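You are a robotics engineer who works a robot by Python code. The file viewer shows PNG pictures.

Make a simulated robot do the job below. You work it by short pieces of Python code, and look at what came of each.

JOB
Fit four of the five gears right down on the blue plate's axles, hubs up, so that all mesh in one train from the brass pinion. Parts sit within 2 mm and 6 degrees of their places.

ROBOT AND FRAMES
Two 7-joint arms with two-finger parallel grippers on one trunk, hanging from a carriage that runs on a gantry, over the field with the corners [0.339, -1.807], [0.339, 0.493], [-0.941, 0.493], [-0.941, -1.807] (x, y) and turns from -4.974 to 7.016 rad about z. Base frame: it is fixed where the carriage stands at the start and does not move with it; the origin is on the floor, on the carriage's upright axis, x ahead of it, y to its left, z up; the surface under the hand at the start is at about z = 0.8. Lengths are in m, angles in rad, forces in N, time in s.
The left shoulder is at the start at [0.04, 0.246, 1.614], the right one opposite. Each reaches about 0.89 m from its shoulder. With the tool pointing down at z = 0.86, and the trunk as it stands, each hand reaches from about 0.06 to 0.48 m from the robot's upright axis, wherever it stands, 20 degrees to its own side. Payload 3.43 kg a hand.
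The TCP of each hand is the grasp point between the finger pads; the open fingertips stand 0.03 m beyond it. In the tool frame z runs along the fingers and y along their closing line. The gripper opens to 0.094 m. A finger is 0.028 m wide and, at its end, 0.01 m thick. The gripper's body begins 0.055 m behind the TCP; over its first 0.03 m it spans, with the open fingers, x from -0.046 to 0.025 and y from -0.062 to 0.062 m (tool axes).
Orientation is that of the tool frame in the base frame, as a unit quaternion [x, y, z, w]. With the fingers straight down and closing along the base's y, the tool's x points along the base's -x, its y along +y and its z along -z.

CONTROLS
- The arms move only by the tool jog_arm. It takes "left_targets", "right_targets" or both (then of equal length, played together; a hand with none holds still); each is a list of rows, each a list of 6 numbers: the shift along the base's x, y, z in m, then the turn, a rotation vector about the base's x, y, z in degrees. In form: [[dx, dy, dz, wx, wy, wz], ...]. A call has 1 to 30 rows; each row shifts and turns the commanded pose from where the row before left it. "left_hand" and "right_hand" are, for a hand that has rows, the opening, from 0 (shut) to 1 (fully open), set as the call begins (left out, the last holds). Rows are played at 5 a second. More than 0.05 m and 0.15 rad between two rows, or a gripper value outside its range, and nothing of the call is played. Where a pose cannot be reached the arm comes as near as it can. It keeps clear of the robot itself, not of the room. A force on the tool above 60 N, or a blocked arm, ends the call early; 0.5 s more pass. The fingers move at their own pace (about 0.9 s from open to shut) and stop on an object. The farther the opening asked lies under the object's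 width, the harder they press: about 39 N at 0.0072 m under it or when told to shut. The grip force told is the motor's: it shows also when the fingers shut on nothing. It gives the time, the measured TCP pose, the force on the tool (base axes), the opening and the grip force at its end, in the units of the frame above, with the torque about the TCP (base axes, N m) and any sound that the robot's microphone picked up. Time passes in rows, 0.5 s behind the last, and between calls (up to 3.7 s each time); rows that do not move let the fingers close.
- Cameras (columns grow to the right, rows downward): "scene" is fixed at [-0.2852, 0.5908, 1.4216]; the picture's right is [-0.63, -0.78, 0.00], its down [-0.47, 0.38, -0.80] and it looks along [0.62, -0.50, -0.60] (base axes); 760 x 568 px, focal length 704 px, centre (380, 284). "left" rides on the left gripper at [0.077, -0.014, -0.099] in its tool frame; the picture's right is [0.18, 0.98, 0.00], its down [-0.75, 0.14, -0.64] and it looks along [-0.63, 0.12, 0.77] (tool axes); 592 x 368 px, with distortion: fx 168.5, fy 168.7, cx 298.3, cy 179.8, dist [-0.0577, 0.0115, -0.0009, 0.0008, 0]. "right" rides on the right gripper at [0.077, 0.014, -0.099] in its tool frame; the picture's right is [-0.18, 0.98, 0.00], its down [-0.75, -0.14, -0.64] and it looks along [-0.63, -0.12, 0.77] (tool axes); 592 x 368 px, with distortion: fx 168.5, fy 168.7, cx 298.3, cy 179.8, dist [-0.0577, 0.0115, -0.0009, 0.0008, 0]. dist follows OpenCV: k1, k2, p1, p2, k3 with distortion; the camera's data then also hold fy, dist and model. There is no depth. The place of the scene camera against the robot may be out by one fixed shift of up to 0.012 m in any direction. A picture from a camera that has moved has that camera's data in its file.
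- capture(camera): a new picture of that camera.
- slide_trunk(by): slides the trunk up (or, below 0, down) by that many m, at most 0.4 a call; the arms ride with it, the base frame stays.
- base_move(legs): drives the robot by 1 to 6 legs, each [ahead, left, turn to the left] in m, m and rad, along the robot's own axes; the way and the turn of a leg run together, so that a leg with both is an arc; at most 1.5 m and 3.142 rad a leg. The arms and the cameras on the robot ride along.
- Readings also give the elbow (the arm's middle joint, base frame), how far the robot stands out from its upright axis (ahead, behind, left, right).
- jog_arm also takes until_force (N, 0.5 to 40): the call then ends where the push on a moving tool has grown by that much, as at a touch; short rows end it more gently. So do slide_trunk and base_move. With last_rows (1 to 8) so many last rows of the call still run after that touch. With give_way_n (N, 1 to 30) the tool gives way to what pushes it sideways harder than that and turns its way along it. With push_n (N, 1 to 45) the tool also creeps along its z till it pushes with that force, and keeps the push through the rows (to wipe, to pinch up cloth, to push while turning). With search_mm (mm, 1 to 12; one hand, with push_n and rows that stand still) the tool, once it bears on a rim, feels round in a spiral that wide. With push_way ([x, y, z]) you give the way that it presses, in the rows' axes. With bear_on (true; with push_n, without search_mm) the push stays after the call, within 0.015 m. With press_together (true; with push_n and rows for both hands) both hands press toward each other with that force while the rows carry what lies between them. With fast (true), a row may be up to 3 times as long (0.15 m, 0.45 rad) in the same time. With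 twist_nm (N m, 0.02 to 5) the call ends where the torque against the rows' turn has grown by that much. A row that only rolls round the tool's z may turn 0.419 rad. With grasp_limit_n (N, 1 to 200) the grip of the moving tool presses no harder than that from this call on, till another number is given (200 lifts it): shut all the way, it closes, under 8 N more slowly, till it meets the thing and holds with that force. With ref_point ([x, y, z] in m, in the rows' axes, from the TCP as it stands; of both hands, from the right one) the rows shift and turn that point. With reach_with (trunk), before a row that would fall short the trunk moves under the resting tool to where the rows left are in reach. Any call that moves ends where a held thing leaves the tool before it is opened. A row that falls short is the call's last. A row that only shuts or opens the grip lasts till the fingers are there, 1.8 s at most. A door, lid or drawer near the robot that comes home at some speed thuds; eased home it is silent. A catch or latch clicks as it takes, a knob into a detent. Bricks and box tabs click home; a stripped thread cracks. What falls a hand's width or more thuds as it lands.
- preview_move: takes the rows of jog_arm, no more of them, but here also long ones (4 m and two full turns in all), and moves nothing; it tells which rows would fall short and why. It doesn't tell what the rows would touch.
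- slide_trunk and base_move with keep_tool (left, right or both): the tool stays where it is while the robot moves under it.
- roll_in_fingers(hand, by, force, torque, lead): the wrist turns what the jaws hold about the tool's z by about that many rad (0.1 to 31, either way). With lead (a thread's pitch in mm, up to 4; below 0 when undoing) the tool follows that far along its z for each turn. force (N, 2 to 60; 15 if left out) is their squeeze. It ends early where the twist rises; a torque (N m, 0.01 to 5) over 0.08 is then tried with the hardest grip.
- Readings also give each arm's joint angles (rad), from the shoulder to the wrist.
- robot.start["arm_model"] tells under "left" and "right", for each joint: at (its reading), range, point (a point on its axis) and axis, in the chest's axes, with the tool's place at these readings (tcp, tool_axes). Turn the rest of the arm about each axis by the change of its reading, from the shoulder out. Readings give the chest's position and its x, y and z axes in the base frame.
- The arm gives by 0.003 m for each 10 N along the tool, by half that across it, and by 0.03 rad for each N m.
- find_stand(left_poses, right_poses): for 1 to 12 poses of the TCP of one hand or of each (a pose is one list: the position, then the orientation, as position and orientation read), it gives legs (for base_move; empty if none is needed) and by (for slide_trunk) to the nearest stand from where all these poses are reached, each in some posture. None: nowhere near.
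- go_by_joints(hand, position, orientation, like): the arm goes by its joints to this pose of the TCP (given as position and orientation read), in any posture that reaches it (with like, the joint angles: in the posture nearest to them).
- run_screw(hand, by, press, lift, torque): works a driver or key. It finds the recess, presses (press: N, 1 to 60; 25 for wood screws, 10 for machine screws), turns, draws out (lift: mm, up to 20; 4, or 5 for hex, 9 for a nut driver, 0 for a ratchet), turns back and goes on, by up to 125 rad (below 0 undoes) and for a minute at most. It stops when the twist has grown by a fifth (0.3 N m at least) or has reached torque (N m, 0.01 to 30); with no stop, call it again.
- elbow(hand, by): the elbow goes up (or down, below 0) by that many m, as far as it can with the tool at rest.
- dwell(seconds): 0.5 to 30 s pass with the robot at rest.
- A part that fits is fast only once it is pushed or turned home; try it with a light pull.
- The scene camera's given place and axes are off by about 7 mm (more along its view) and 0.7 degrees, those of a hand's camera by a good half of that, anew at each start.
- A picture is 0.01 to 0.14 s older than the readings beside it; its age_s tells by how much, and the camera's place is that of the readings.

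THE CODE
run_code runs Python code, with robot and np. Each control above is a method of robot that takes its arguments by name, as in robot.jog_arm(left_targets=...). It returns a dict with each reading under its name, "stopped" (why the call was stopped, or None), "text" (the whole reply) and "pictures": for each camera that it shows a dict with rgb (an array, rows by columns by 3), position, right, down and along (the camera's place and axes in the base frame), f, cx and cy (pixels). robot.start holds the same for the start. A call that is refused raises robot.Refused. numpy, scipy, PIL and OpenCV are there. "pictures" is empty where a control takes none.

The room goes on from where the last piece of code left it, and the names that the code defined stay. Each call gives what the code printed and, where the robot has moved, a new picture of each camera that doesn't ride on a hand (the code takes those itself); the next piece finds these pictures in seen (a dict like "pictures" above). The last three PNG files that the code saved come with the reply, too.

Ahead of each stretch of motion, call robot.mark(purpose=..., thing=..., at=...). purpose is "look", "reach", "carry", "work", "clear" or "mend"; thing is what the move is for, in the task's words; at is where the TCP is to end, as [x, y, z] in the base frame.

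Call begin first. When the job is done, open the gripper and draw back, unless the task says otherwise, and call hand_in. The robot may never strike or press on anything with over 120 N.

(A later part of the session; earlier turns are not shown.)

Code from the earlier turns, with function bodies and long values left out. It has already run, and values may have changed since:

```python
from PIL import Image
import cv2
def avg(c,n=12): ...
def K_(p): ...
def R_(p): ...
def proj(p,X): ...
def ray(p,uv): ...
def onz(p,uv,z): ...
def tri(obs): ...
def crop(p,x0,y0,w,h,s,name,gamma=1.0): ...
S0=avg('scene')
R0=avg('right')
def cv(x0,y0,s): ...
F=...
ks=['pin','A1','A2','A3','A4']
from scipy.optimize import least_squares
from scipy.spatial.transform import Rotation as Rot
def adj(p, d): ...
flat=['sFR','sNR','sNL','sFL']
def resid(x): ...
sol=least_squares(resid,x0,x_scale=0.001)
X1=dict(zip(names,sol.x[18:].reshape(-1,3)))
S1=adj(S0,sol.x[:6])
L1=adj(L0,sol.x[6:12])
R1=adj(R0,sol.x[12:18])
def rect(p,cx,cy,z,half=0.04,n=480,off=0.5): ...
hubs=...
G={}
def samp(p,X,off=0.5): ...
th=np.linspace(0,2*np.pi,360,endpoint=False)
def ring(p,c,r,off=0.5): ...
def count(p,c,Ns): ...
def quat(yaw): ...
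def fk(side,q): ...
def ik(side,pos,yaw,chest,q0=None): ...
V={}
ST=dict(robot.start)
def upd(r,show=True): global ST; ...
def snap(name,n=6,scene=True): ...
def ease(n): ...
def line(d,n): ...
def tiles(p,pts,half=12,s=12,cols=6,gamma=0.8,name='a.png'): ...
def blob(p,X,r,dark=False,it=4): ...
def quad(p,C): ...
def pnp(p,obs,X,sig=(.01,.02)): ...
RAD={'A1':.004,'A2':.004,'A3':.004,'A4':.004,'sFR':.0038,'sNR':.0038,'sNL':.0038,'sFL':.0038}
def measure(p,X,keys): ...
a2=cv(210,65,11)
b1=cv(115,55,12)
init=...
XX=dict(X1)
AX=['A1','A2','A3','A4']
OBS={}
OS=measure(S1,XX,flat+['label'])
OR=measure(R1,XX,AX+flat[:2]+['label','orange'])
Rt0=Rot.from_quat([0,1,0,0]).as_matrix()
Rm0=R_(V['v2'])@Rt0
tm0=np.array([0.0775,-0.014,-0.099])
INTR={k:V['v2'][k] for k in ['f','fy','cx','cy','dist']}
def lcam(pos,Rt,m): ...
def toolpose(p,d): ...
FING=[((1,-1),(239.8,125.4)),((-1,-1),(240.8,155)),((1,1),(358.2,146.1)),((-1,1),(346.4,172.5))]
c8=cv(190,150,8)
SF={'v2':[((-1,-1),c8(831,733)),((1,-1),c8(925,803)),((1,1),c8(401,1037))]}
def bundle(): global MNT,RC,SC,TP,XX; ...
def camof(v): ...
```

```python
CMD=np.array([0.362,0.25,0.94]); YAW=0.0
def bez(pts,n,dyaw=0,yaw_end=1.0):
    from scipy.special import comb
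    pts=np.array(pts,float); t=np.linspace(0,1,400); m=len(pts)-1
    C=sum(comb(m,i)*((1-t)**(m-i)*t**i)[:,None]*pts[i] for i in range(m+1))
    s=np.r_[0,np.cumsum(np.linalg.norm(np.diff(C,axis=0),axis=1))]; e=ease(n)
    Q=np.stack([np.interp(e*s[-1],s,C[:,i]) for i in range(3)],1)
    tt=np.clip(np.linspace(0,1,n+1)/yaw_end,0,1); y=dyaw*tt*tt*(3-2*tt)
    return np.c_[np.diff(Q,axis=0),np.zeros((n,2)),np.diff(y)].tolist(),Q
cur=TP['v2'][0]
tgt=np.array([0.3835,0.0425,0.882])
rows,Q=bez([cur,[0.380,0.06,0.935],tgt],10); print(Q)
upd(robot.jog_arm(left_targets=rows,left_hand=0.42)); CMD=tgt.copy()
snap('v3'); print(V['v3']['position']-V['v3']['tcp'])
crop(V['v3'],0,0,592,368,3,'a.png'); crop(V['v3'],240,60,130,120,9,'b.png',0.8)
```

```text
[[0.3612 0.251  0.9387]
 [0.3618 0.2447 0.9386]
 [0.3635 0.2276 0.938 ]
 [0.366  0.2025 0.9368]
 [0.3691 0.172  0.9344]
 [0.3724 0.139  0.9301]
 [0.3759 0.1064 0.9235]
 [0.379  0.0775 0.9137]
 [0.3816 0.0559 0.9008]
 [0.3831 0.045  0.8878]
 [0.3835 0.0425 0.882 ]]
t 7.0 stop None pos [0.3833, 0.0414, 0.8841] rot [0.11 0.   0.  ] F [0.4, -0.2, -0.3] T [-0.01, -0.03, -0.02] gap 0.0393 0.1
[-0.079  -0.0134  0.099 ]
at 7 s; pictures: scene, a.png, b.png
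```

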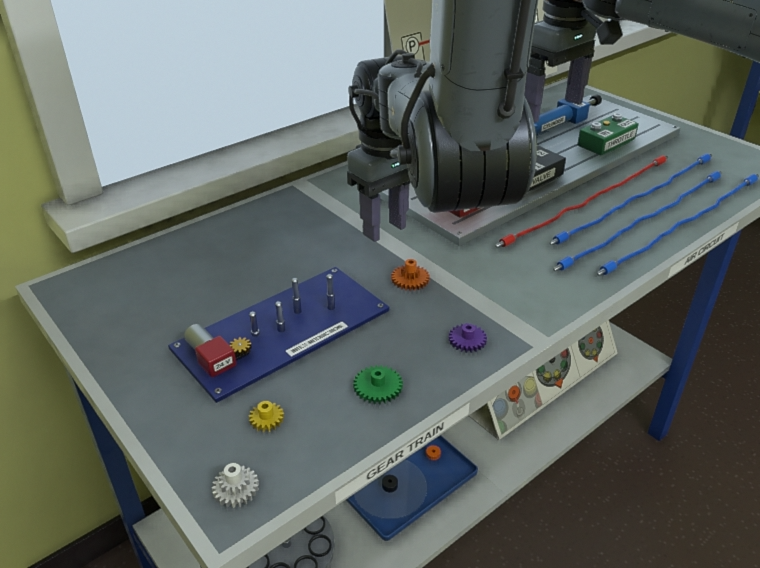

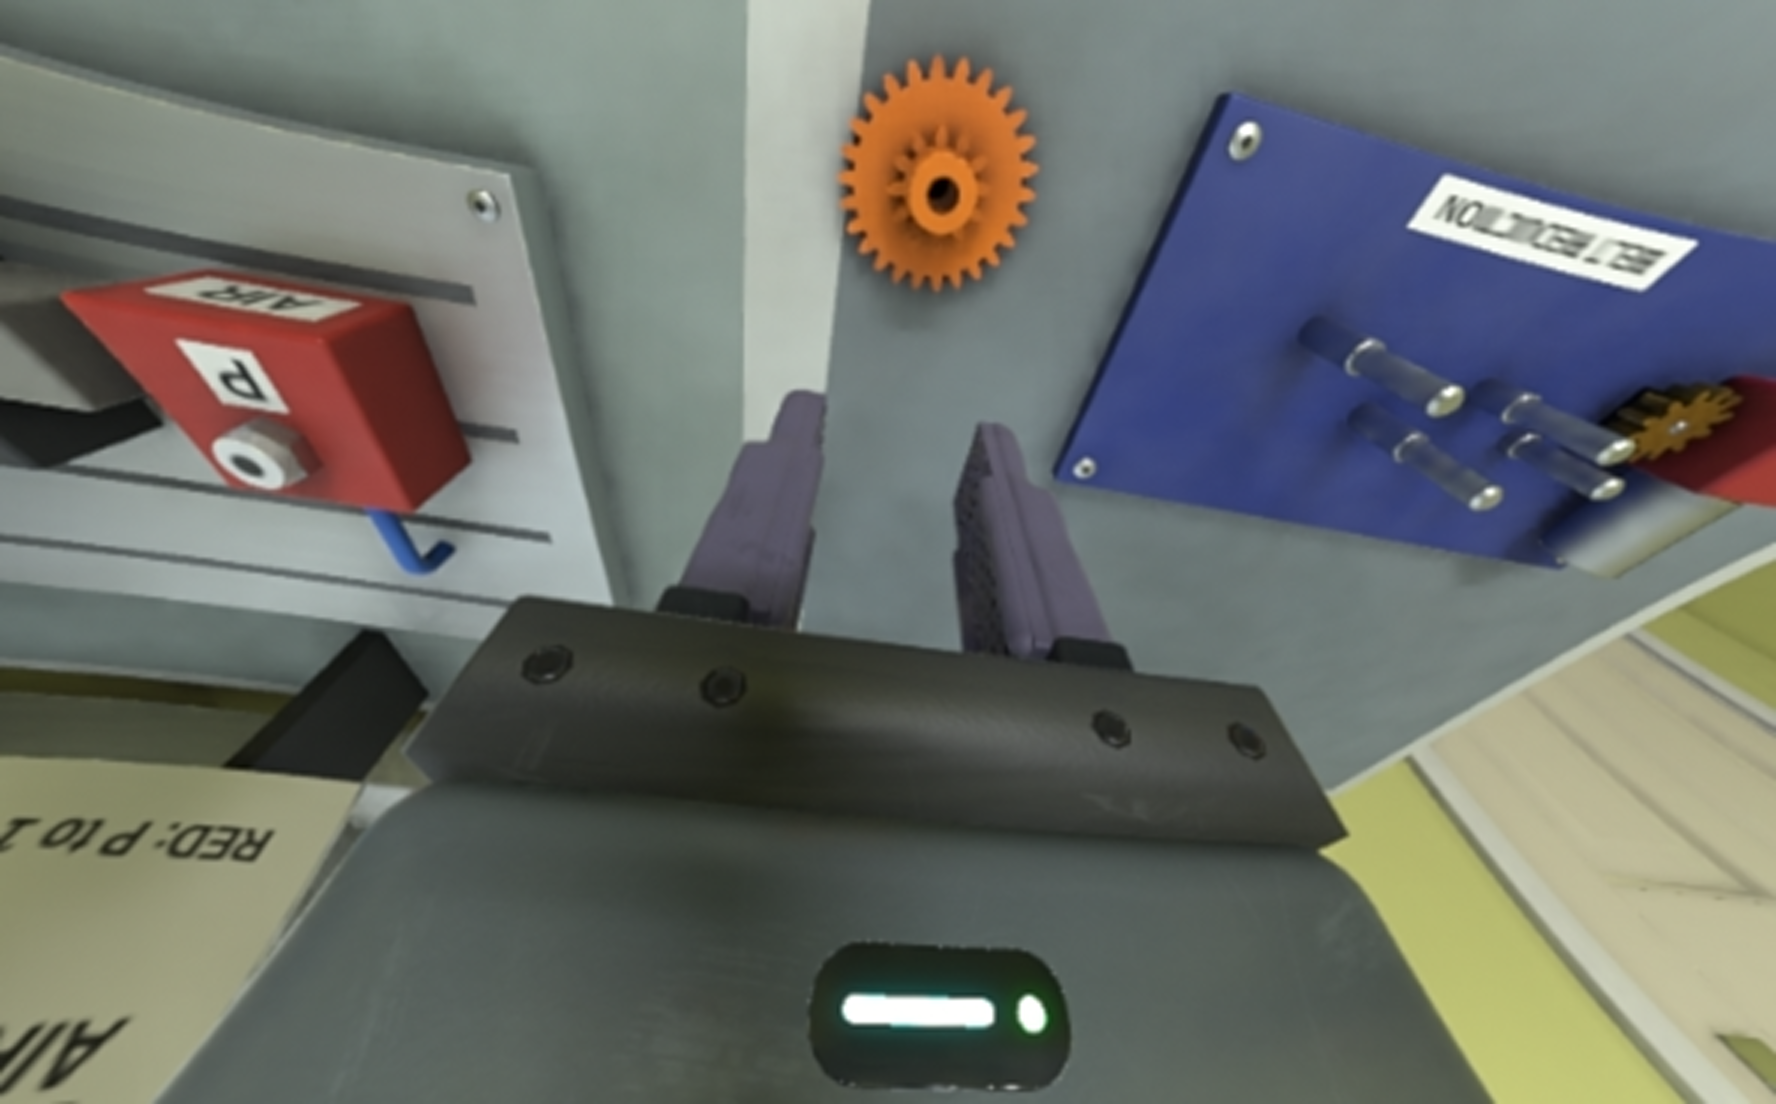

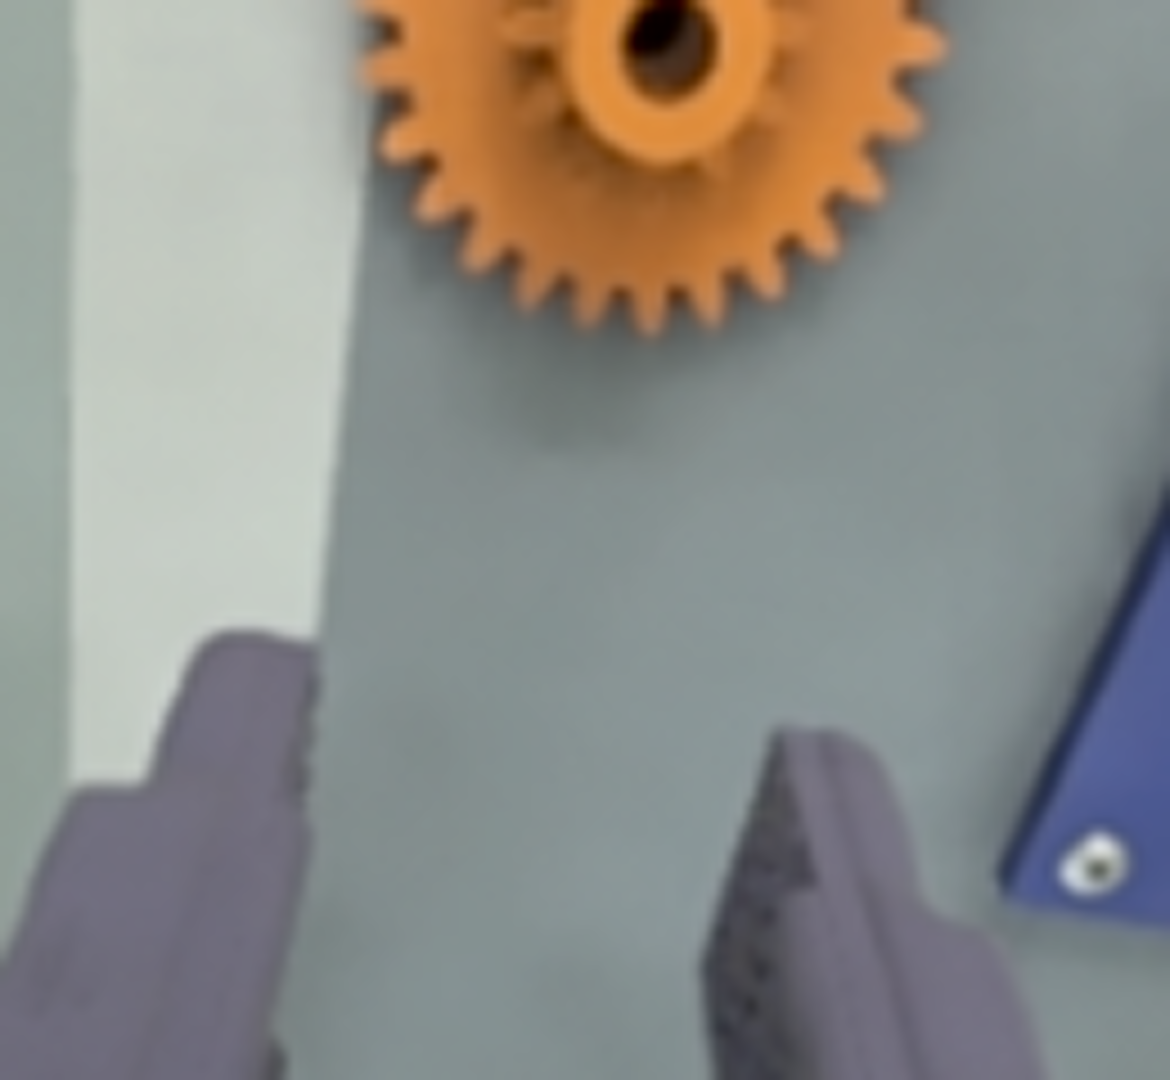

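```python
print(ST['text'])
d=np.abs(V['v3_s']['rgbf']-V['v2_s']['rgbf']).max(2)
Image.fromarray(np.clip(d*5,0,255).astype(np.uint8)).resize((1520,1136)).save('b.png')
c3=cv(0,0,3)
ini={'A4':c3(1444,399),'A3':c3(1485,495),'A2':c3(1615,449),'A1':c3(1605,486),'sNR':c3(1245,140),'sFR':c3(1084,467),'pin':c3(1679,427)}
def cam0(v):
    q=lcam(*toolpose(V[v],np.zeros(6)),MNT); q['rgb']=V[v]['rgb']; q['rgbf']=V[v]['rgbf']; return q
q,s=pnp(cam0('v3'),ini,XX,(.001,.002)); print(s.x,s.fun.round(1))
OBS['v3']=measure(q,XX,['A3','A4','sNR','sFR','label'])
b9=cv(240,60,9)
print('orange now',onz(q,b9(671,46),XX['orange'][2]),'was',XX['orange'])
tiles(V['v3'],{**{k:proj(q,XX[k])[0] for k in ['A1','A2','pin']},**OBS['v3']},name='c.png')
o=onz(q,b9(671,46),XX['orange'][2])[0]
Image.fromarray(np.hstack([rect(q,o[0],o[1],0.806,n=800),crop(V['v3_s'],350,200,100,100,8,None,0.8)])).save('a.png')
```

```text
clock: 7.0
left_position: [0.3833, 0.0414, 0.8841]
left_orientation: [0.0, 1.0, 0.001, 0.0]
left_wrist_force: [0.4, -0.2, -0.3]
left_torque: [-0.01, -0.03, -0.02]
left_finger_gap: 0.0393
left_finger_force: 0.1
left_joint angles: [0.026, -0.056, -0.546, 1.375, 0.253, -1.422, 0.298]
left_elbow: [0.0756, 0.2096, 1.1582]
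right_position: [0.3404, -0.2581, 1.002]
right_orientation: [-0.001, 1.0, 0.0, 0.0]
right_wrist_force: [0.1, 0.4, -0.1]
right_torque: [0.02, -0.01, -0.02]
right_finger_gap: 0.094
right_finger_force: 0.1
right_joint angles: [-0.272, 0.017, 0.003, 2.019, 0.099, -1.749, -0.096]
right_elbow: [-0.0215, -0.252, 1.1605]
left joints allow a turn about the tool's z of: [6.109, -0.873]
trunk travel left (down, up): [-0.647, 0.134]
robot x, y, heading: [-0.0025, -0.001, 0.002]
stands out: [0.431, 0.094, 0.31, 0.321]
chest position: [-0.0011, 0.0005, 1.4928]
chest axes: [[1.0, 0.0, -0.0001], [0.0, 1.0, 0.0], [0.0001, 0.0, 1.0]]
[ 0.0023  0.0003 -0.0006  0.0012  0.0033  0.001 ] [ 0.9 -0.5  1.1  1.4 -2.   0.5  0.5  0.9 -1.4 -0.4  2.8 -0.1 -0.9 -3.   2.3  0.3 -0.6  0.6  1.7  0.5]
orange now [[0.3239 0.0441 0.8306]] was [0.3835 0.0425 0.8306]
at 7 s; pictures: b.png, c.png, a.png
```

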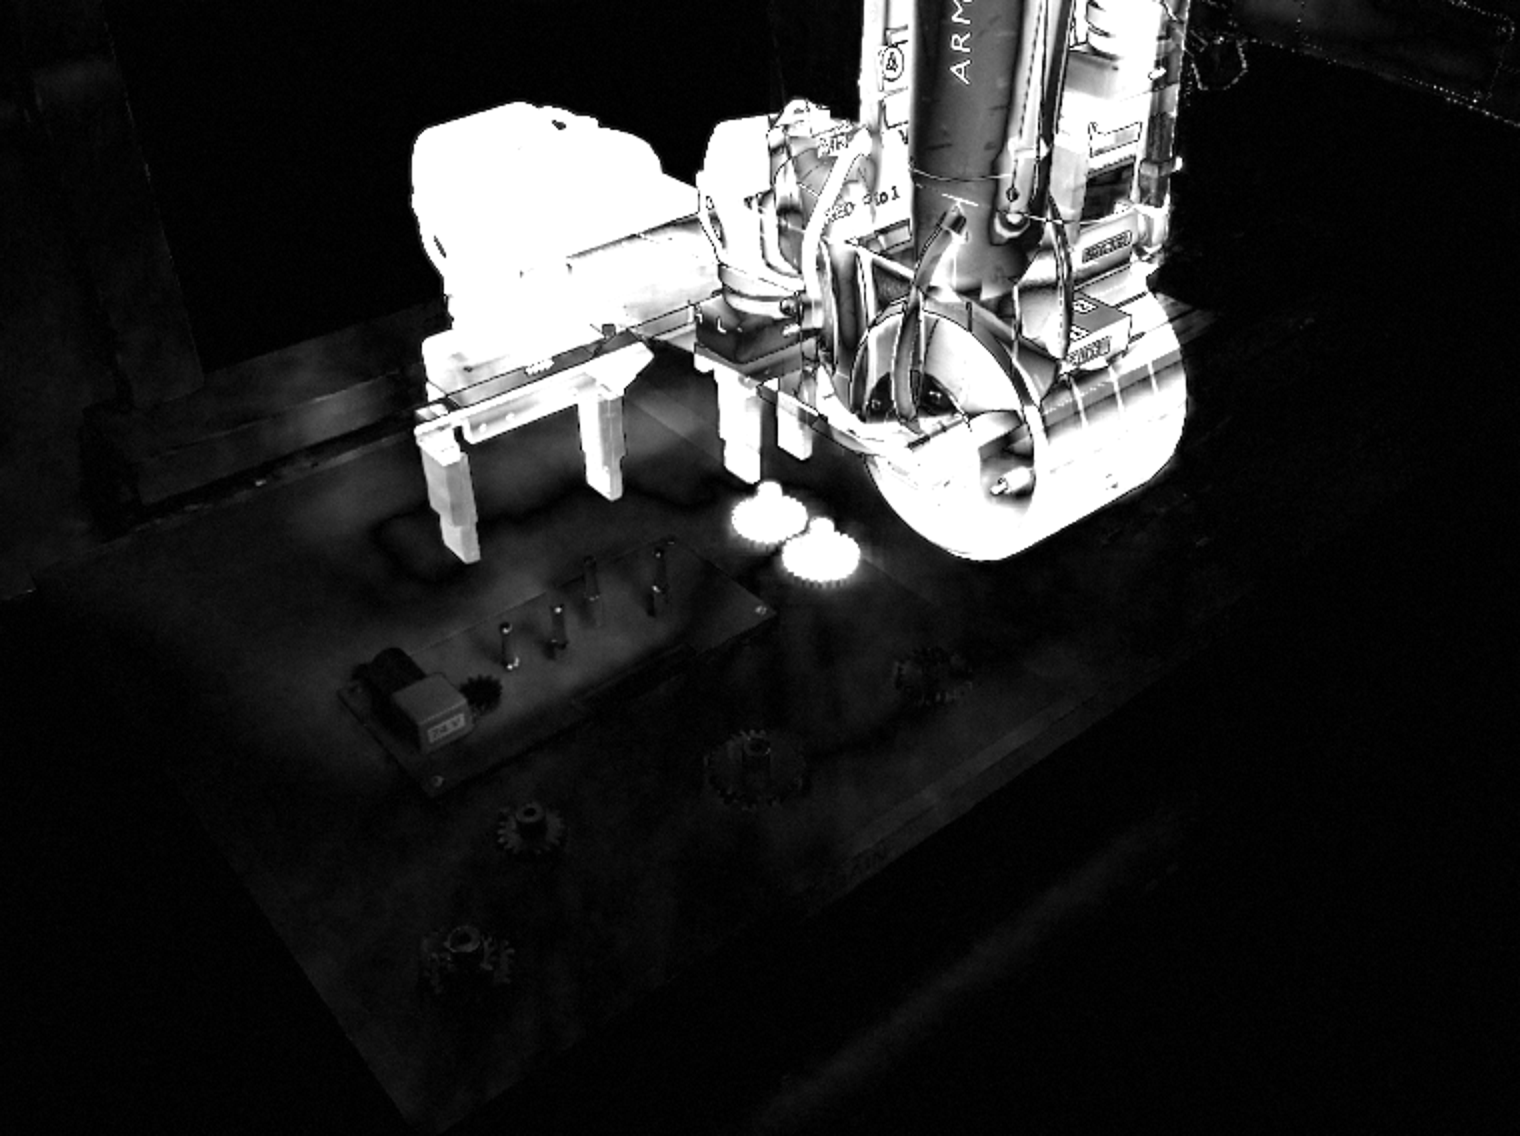

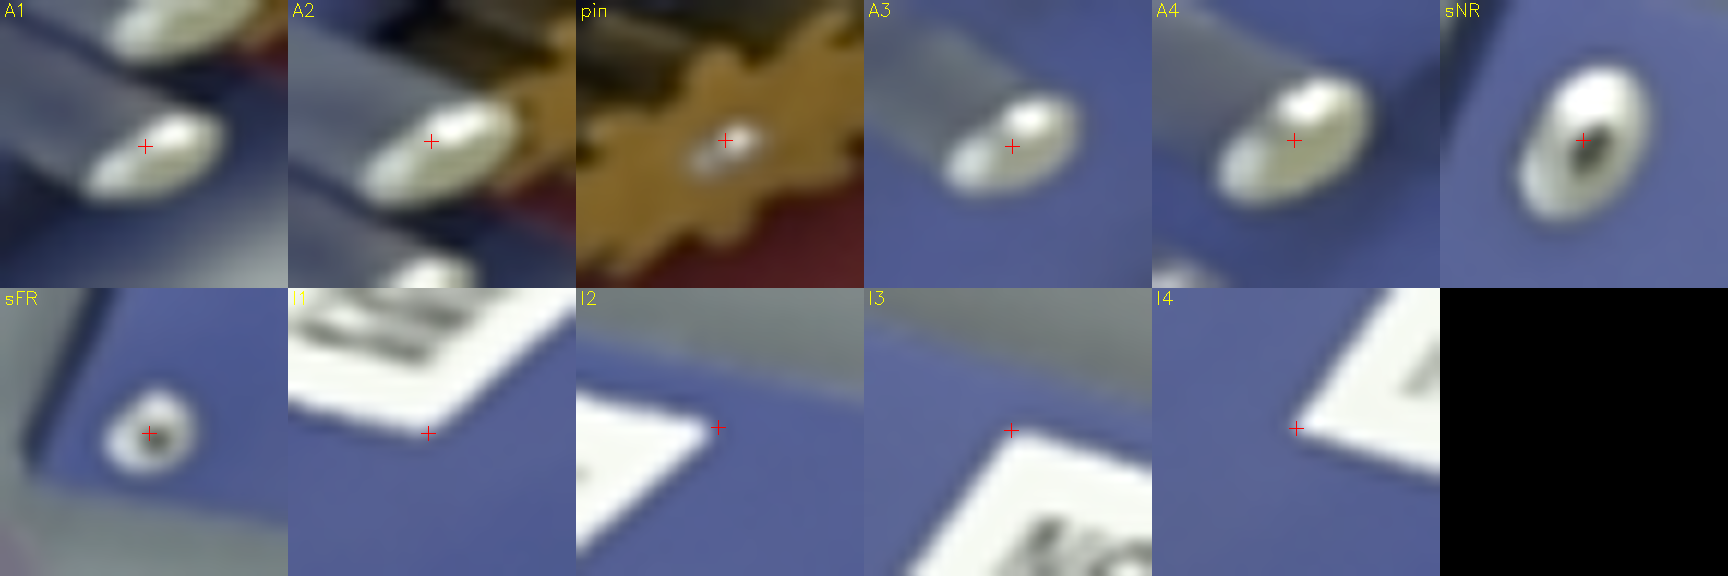

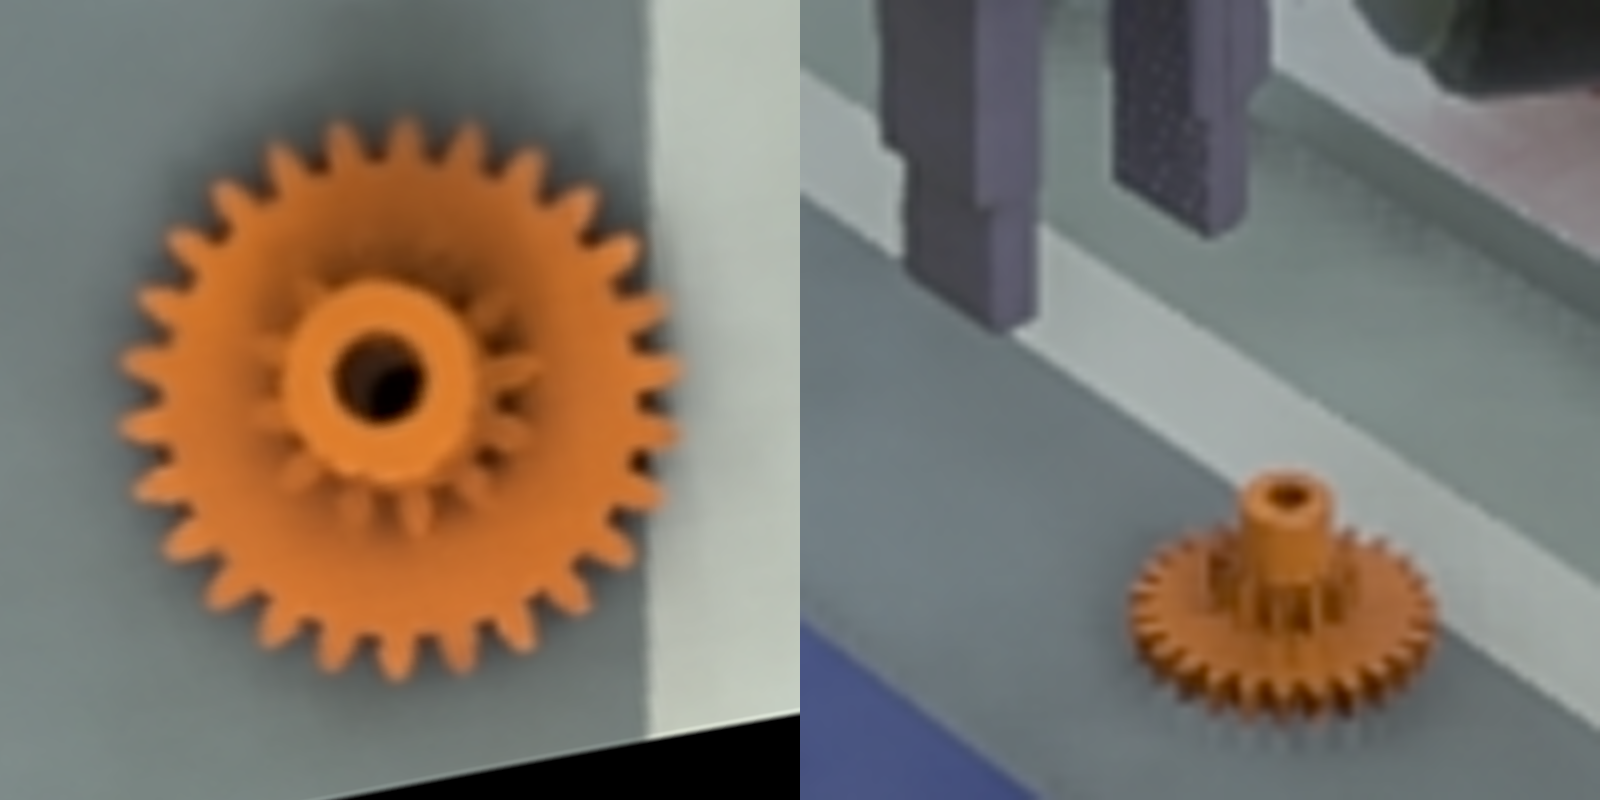

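```python
from scipy.ndimage import gaussian_filter
XX['orange2']=o.copy(); G['orange2']=o.copy()
OBS['v3'].update(measure(q,XX,['orange2'])); OS['orange2']=cv(350,200,8)(1287-800,495)
for k in('A3','A4'): OBS['v3'].pop(k)
OBS['v3']['pin']=ini['pin']
cc=cv(350,200,8); SF['v3']=[((-1,-1),cc(1114-800,181)),((1,-1),cc(1210-800,241)),((1,1),cc(1037-800,319))]
bundle()
def gsd(x,y,N,ph):
    # signed inside distance (mm) of the tooth outline; ph: angle of a tooth (deg)
    r=np.hypot(x,y); a=np.arctan2(y,x)-np.radians(ph); p=2*np.pi/N
    s=np.abs((a+p/2)%p-p/2)*r
    hw=np.interp(r-N,[-2.5,-1,0,1,2],[1.65,1.6,1.35,0.98,0.5])
    return np.maximum(N-2.5-r,np.minimum(hw-s,N+2-r))
SPEC={'orange':[(26,-26,-36),(12,-16,-26)],'white':[(22,-26,-36),(14,-16,-26)],'green':[(28,-16,-26)],'yellow':[(18,-16,-26)],'purple':[(24,-16,-26)],'pin':[(12,0,-10)]}
def layers(o_,d_,c,phs,spec,hub=True,tilt=(0,0),soft=.35,rh=9.,rb=4.2):
    Rg=Rot.from_rotvec([tilt[0],tilt[1],0],degrees=True).as_matrix()
    o=Rg.T@(o_-c)*1e3; d=d_@Rg; kx=d[:,0]/d[:,2]; ky=d[:,1]/d[:,2]
    at=lambda z:(o[0]+(z-o[2])*kx,o[1]+(z-o[2])*ky)
    sg=lambda s:np.clip(.5+s/(2*soft),0,1)
    rem=np.ones(len(d)); L=[]
    def add(m,z):
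        nonlocal rem
        x,y=at(z); L.append((rem*m,x/20,y/20)); rem=rem*(1-m)
    if hub:
        r=np.hypot(*at(0)); add(sg(rb-r),0); add(sg(rh-r),0)
        add(sg(np.max([rh-np.hypot(*at(z)) for z in np.linspace(0,spec[-1][1],9)],0)),-8)
    for (N,z1,z0),ph in list(zip(spec,phs))[::-1]:
        add(sg(gsd(*at(z1),N,ph)),z1)
        add(sg(np.max([gsd(*at(z),N,ph) for z in np.linspace(z1,z0,9)],0)),(z0+z1)/2)
    add(np.ones(len(d)),spec[0][2])
    return L
class View:
    def __init__(s,p,c,spec,mask=None,margin=3,hub=True,ss=2,blur=0.7):
        N,z1,z0=spec[0]; R=(N+2+margin)/1e3
        pts=np.vstack([np.c_[c[0]+r*np.cos(th),c[1]+r*np.sin(th),np.full(360,c[2]+z/1e3)] for r,z in[(R,z1),(R,z0),(.009+margin/1e3,0)]])
        uv=proj(p,pts); H,W=p['rgb'].shape[:2]
        x0,y0=np.maximum(np.floor(uv.min(0)).astype(int)-2,0); x1,y1=np.minimum(np.ceil(uv.max(0)).astype(int)+2,[W,H])
        s.im=p['rgbf'][y0:y1,x0:x1]; s.h,s.w=s.im.shape[:2]; s.ss=ss; s.blur=blur
        m=np.zeros((s.h,s.w),np.uint8); cv2.fillConvexPoly(m,cv2.convexHull((uv-[x0,y0]).astype(np.int32)),1); s.m=m>0
        if mask is not None: s.m&=mask[y0:y1,x0:x1]
        gx,gy=np.meshgrid(x0+(np.arange(s.w*ss)+.5)/ss,y0+(np.arange(s.h*ss)+.5)/ss)
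        s.d=ray(p,np.c_[gx.ravel(),gy.ravel()]); s.o=np.array(p['position']); s.hub=hub
    def res(s,c,phs,spec,tilt=(0,0),img=False):
        cols=[]
        for m,x,y in layers(s.o,s.d,c,phs,spec,s.hub,tilt):
            dn=lambda a:a.reshape(s.h,s.ss,s.w,s.ss).mean((1,3))[s.m]
            b=dn(cv2.GaussianBlur(m.reshape(s.h*s.ss,-1),(0,0),s.blur*s.ss)); x=dn(x); y=dn(y)
            cols+=[b,b*x,b*y,b*(x*x+y*y)]
        A=np.array(cols).T; Y=s.im[s.m]
        co=np.linalg.solve(A.T@A+1e-3*np.eye(A.shape[1]),A.T@Y); M=A@co
        if img:
            out=np.zeros_like(s.im); out[s.m]=M; return np.clip(np.hstack([s.im,out]),0,255).astype(np.uint8)
        return (M-Y).ravel()
def fitgear(cams,c,spec,masks=None,hub=True,freez=False,freet=False,ph0=None,name='a.png',freeh=False):
    c=np.array(c,float); vs=[View(p,c,spec,None if masks is None else masks[i],hub=hub) for i,p in enumerate(cams)]
    phs=[0.]*len(spec) if ph0 is None else list(ph0)
    if ph0 is None:
        for j,(N,_,_) in enumerate(spec):
            cand=np.arange(8)*45/N; e=[]
            for ph in cand:
                phs[j]=ph; e.append(sum((v.res(c,phs,spec)**2).sum() for v in vs))
            phs[j]=cand[np.argmin(e)]
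    n=len(spec); full=np.r_[0,0,0,0,0,phs,np.zeros(n+1)]
    free=np.r_[1,1,freez,freet,freet,[1]*n,[freeh]*(n+1)].astype(bool)
    def un(x):
        f=full.copy(); f[free]=x-100; dh=f[5+n:]
        return c+f[:3]/1e3,f[5:5+n],[(N,z1+dh[j+1],z0+dh[j]) for j,(N,z1,z0) in enumerate(spec)],f[3:5]
    s=least_squares(lambda x:np.concatenate([v.res(*un(x)) for v in vs]),full[free]+100,diff_step=5e-4,loss='soft_l1',f_scale=10,max_nfev=25,xtol=1e-5)
    out=un(s.x)
    if name:
        ims=[v.res(*out,img=True) for v in vs]; ims=[cv2.resize(i,(1200,int(i.shape[0]*1200/i.shape[1])),interpolation=cv2.INTER_CUBIC) for i in ims]
        Image.fromarray(np.vstack(ims)).save(name)
    print('centre',out[0].round(5),'phase',out[1].round(2),'tilt',out[3].round(2),'rms',np.sqrt((s.fun**2).mean()).round(2),np.round(out[2],1).tolist() if freeh else '')
    return out
def scam(v):
    q=dict(SC); q['rgb']=V[v+'_s']['rgb']; q['rgbf']=V[v+'_s']['rgbf']; return q
import time; t=time.time()
go=fitgear([camof('v3'),scam('v3')],XX['orange2'],SPEC['orange'],freez=True,freeh=True); print(time.time()-t)
gp=fitgear([camof('v2'),camof('v1')],XX['pin'],SPEC['pin'],hub=False,freez=True,name='b.png')
```

```text
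cost 30.153529896454497 231 93 
scene [-0.0101  0.0063  0.0013  0.0027 -0.0059 -0.0062] 
mount [-0.0067  0.0021  0.0065  0.0051  0.006   0.0067  0.363   0.0306] sd [0.0005 0.0005 0.0006 0.0026 0.0017 0.0017 0.4133 0.45  ] w 0.013421646357132765
v1 [-0.0003 -0.0001  0.0003 -0.      0.0001 -0.0004]
v2 [ 0.0007 -0.      0.0002 -0.0002 -0.0004  0.0002]
v0 [-0.0003 -0.0004 -0.0002 -0.0001  0.0003 -0.0003]
v3 [-0.      0.0005 -0.0002  0.0001 -0.0001  0.0005]
A1 [0.357  0.2841 0.8411] [0.0006 0.0005 0.0008]
A2 [0.3427 0.2534 0.8509] [0.0006 0.0005 0.0007]
A3 [0.3604 0.2155 0.8605] [0.0006 0.0005 0.0007]
A4 [0.3374 0.1759 0.8606] [0.0006 0.0005 0.0007]
l1 [0.3049 0.2724 0.8072] [0.0006 0.0005 0.0007]
l2 [0.2915 0.2725 0.8072] [0.0006 0.0005 0.0007]
l3 [0.2915 0.1816 0.8072] [0.0006 0.0005 0.0007]
l4 [0.3049 0.182  0.8072] [0.0006 0.0005 0.0007]
orange [0.3839 0.0412 0.8307] [0.0007 0.0008 0.0009]
orange2 [0.3242 0.0426 0.8307] [0.0006 0.0006 0.0009]
pin [0.3379 0.3168 0.8211] [0.0007 0.0005 0.0007]
sFL [0.4024 0.3727 0.8075] [0.0009 0.0006 0.0007]
sFR [0.4033 0.1212 0.8075] [0.0007 0.0006 0.0007]
sNL [0.2967 0.3728 0.8075] [0.0007 0.0006 0.0007]
sNR [0.297  0.1214 0.8075] [0.0006 0.0006 0.0007]
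yellow [0.2291 0.349  0.8209] [0.0007 0.0006 0.001 ]
[np.float64(37.91), np.float64(33.87), np.float64(41.86), np.float64(45.78)]
centre [0.3242 0.0426 0.8309] phase [13.14 25.62] tilt [0. 0.] rms 12.04 [[26.0, -24.3, -38.1], [12.0, -14.1, -24.3]]
4.8049256801605225
centre [0.3381 0.317  0.8211] phase [0.01] tilt [0. 0.] rms 10.73
at 7 s; pictures: a.png, b.png
```

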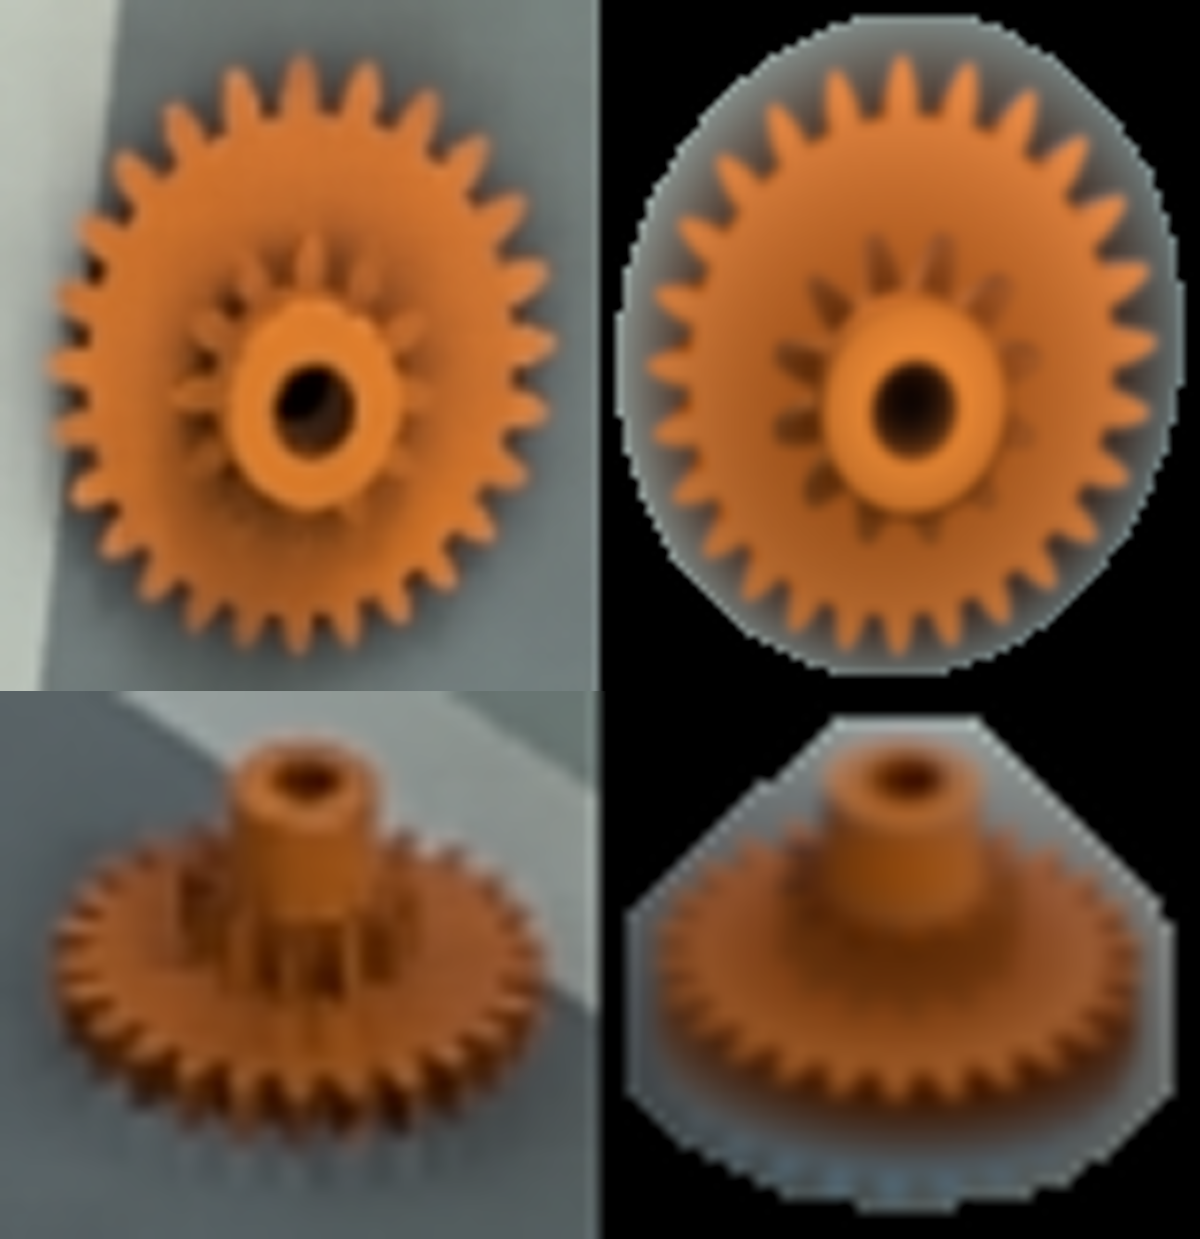

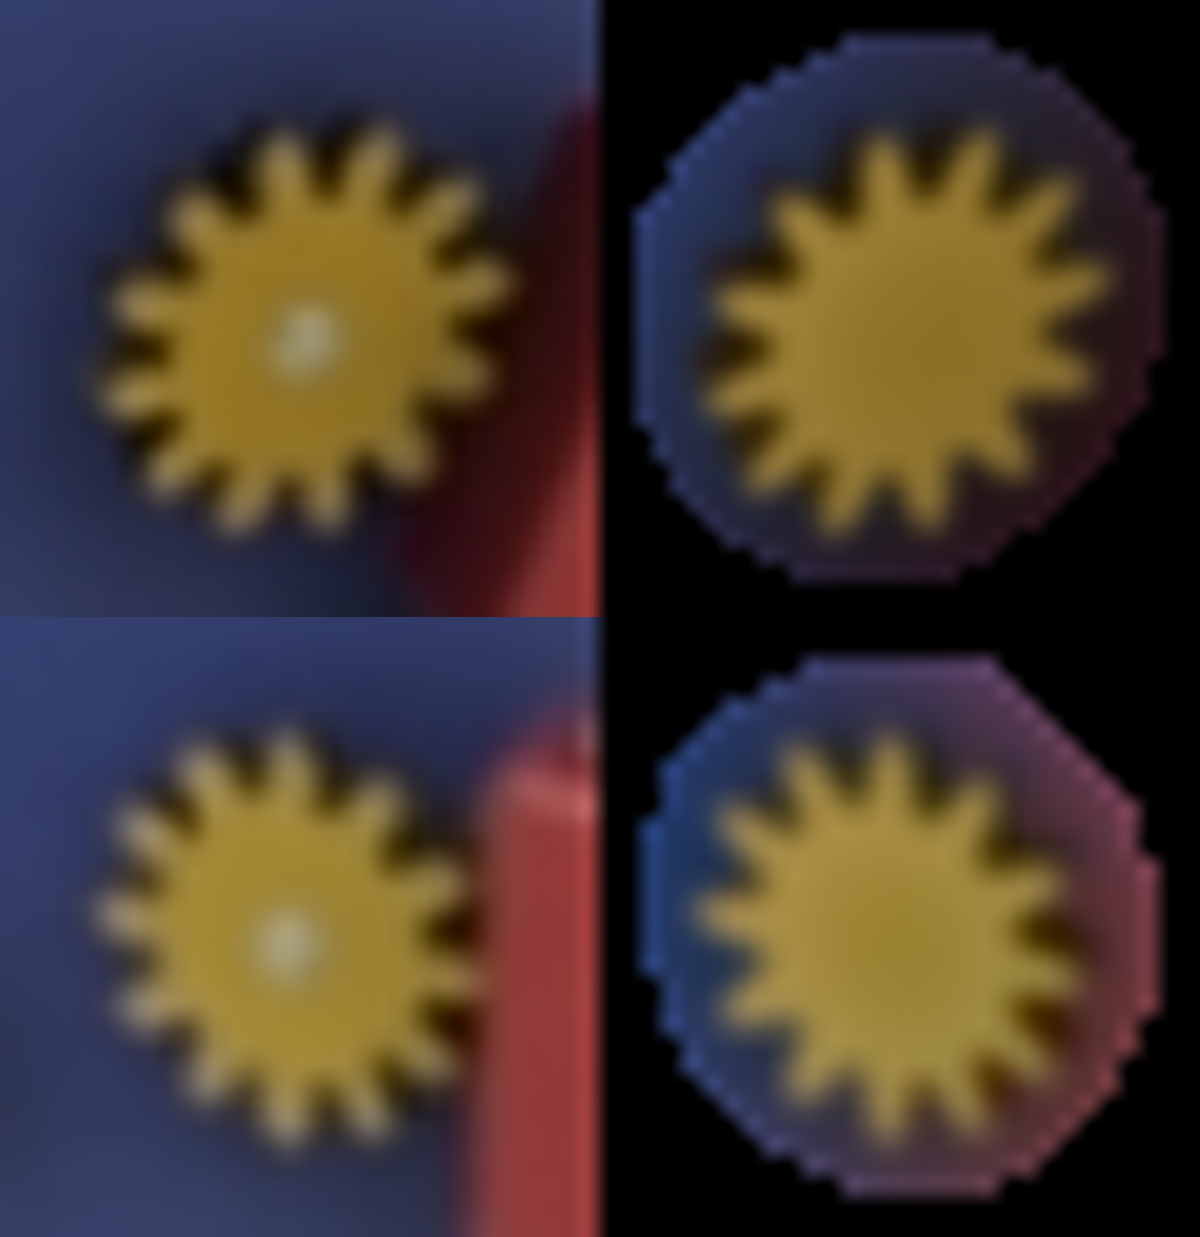

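```python
SPEC={'orange':[(26,-24.3,-33.3),(12,-14.3,-24.3)],'white':[(22,-24.3,-33.3),(14,-14.3,-24.3)],'green':[(28,-14.3,-23.3)],'yellow':[(18,-14.3,-23.3)],'purple':[(24,-14.3,-23.3)],'pin':[(12,0,-10)]}
cur=TP['v3'][0]; tgt=np.array([0.3242,0.0426,0.8495])
robot.mark(purpose='reach',thing='orange gear',at=tgt.tolist())
rows,Q=bez([cur,[tgt[0],tgt[1],cur[2]],tgt],7)
upd(robot.jog_arm(left_targets=rows)); snap('v4')
q=cam0('v4')
crop(V['v4'],0,0,592,368,3,'a.png'); 
Image.fromarray(np.hstack([crop(V['v4'],245,85,100,100,8,None,0.8),crop(V['v4_s'],360,205,100,100,8,None,0.8)])).save('b.png')
print(proj(q,XX['orange2']))
```

```text
t 8.7 stop None pos [0.3262, 0.0438, 0.849] rot [0.11 0.   0.  ] F [0.1, -0.8, 0.3] T [0.0, -0.02, -0.04] gap 0.0393 0.0
[[296.9745 155.6873]]
at 9 s; pictures: scene, a.png, b.png
```

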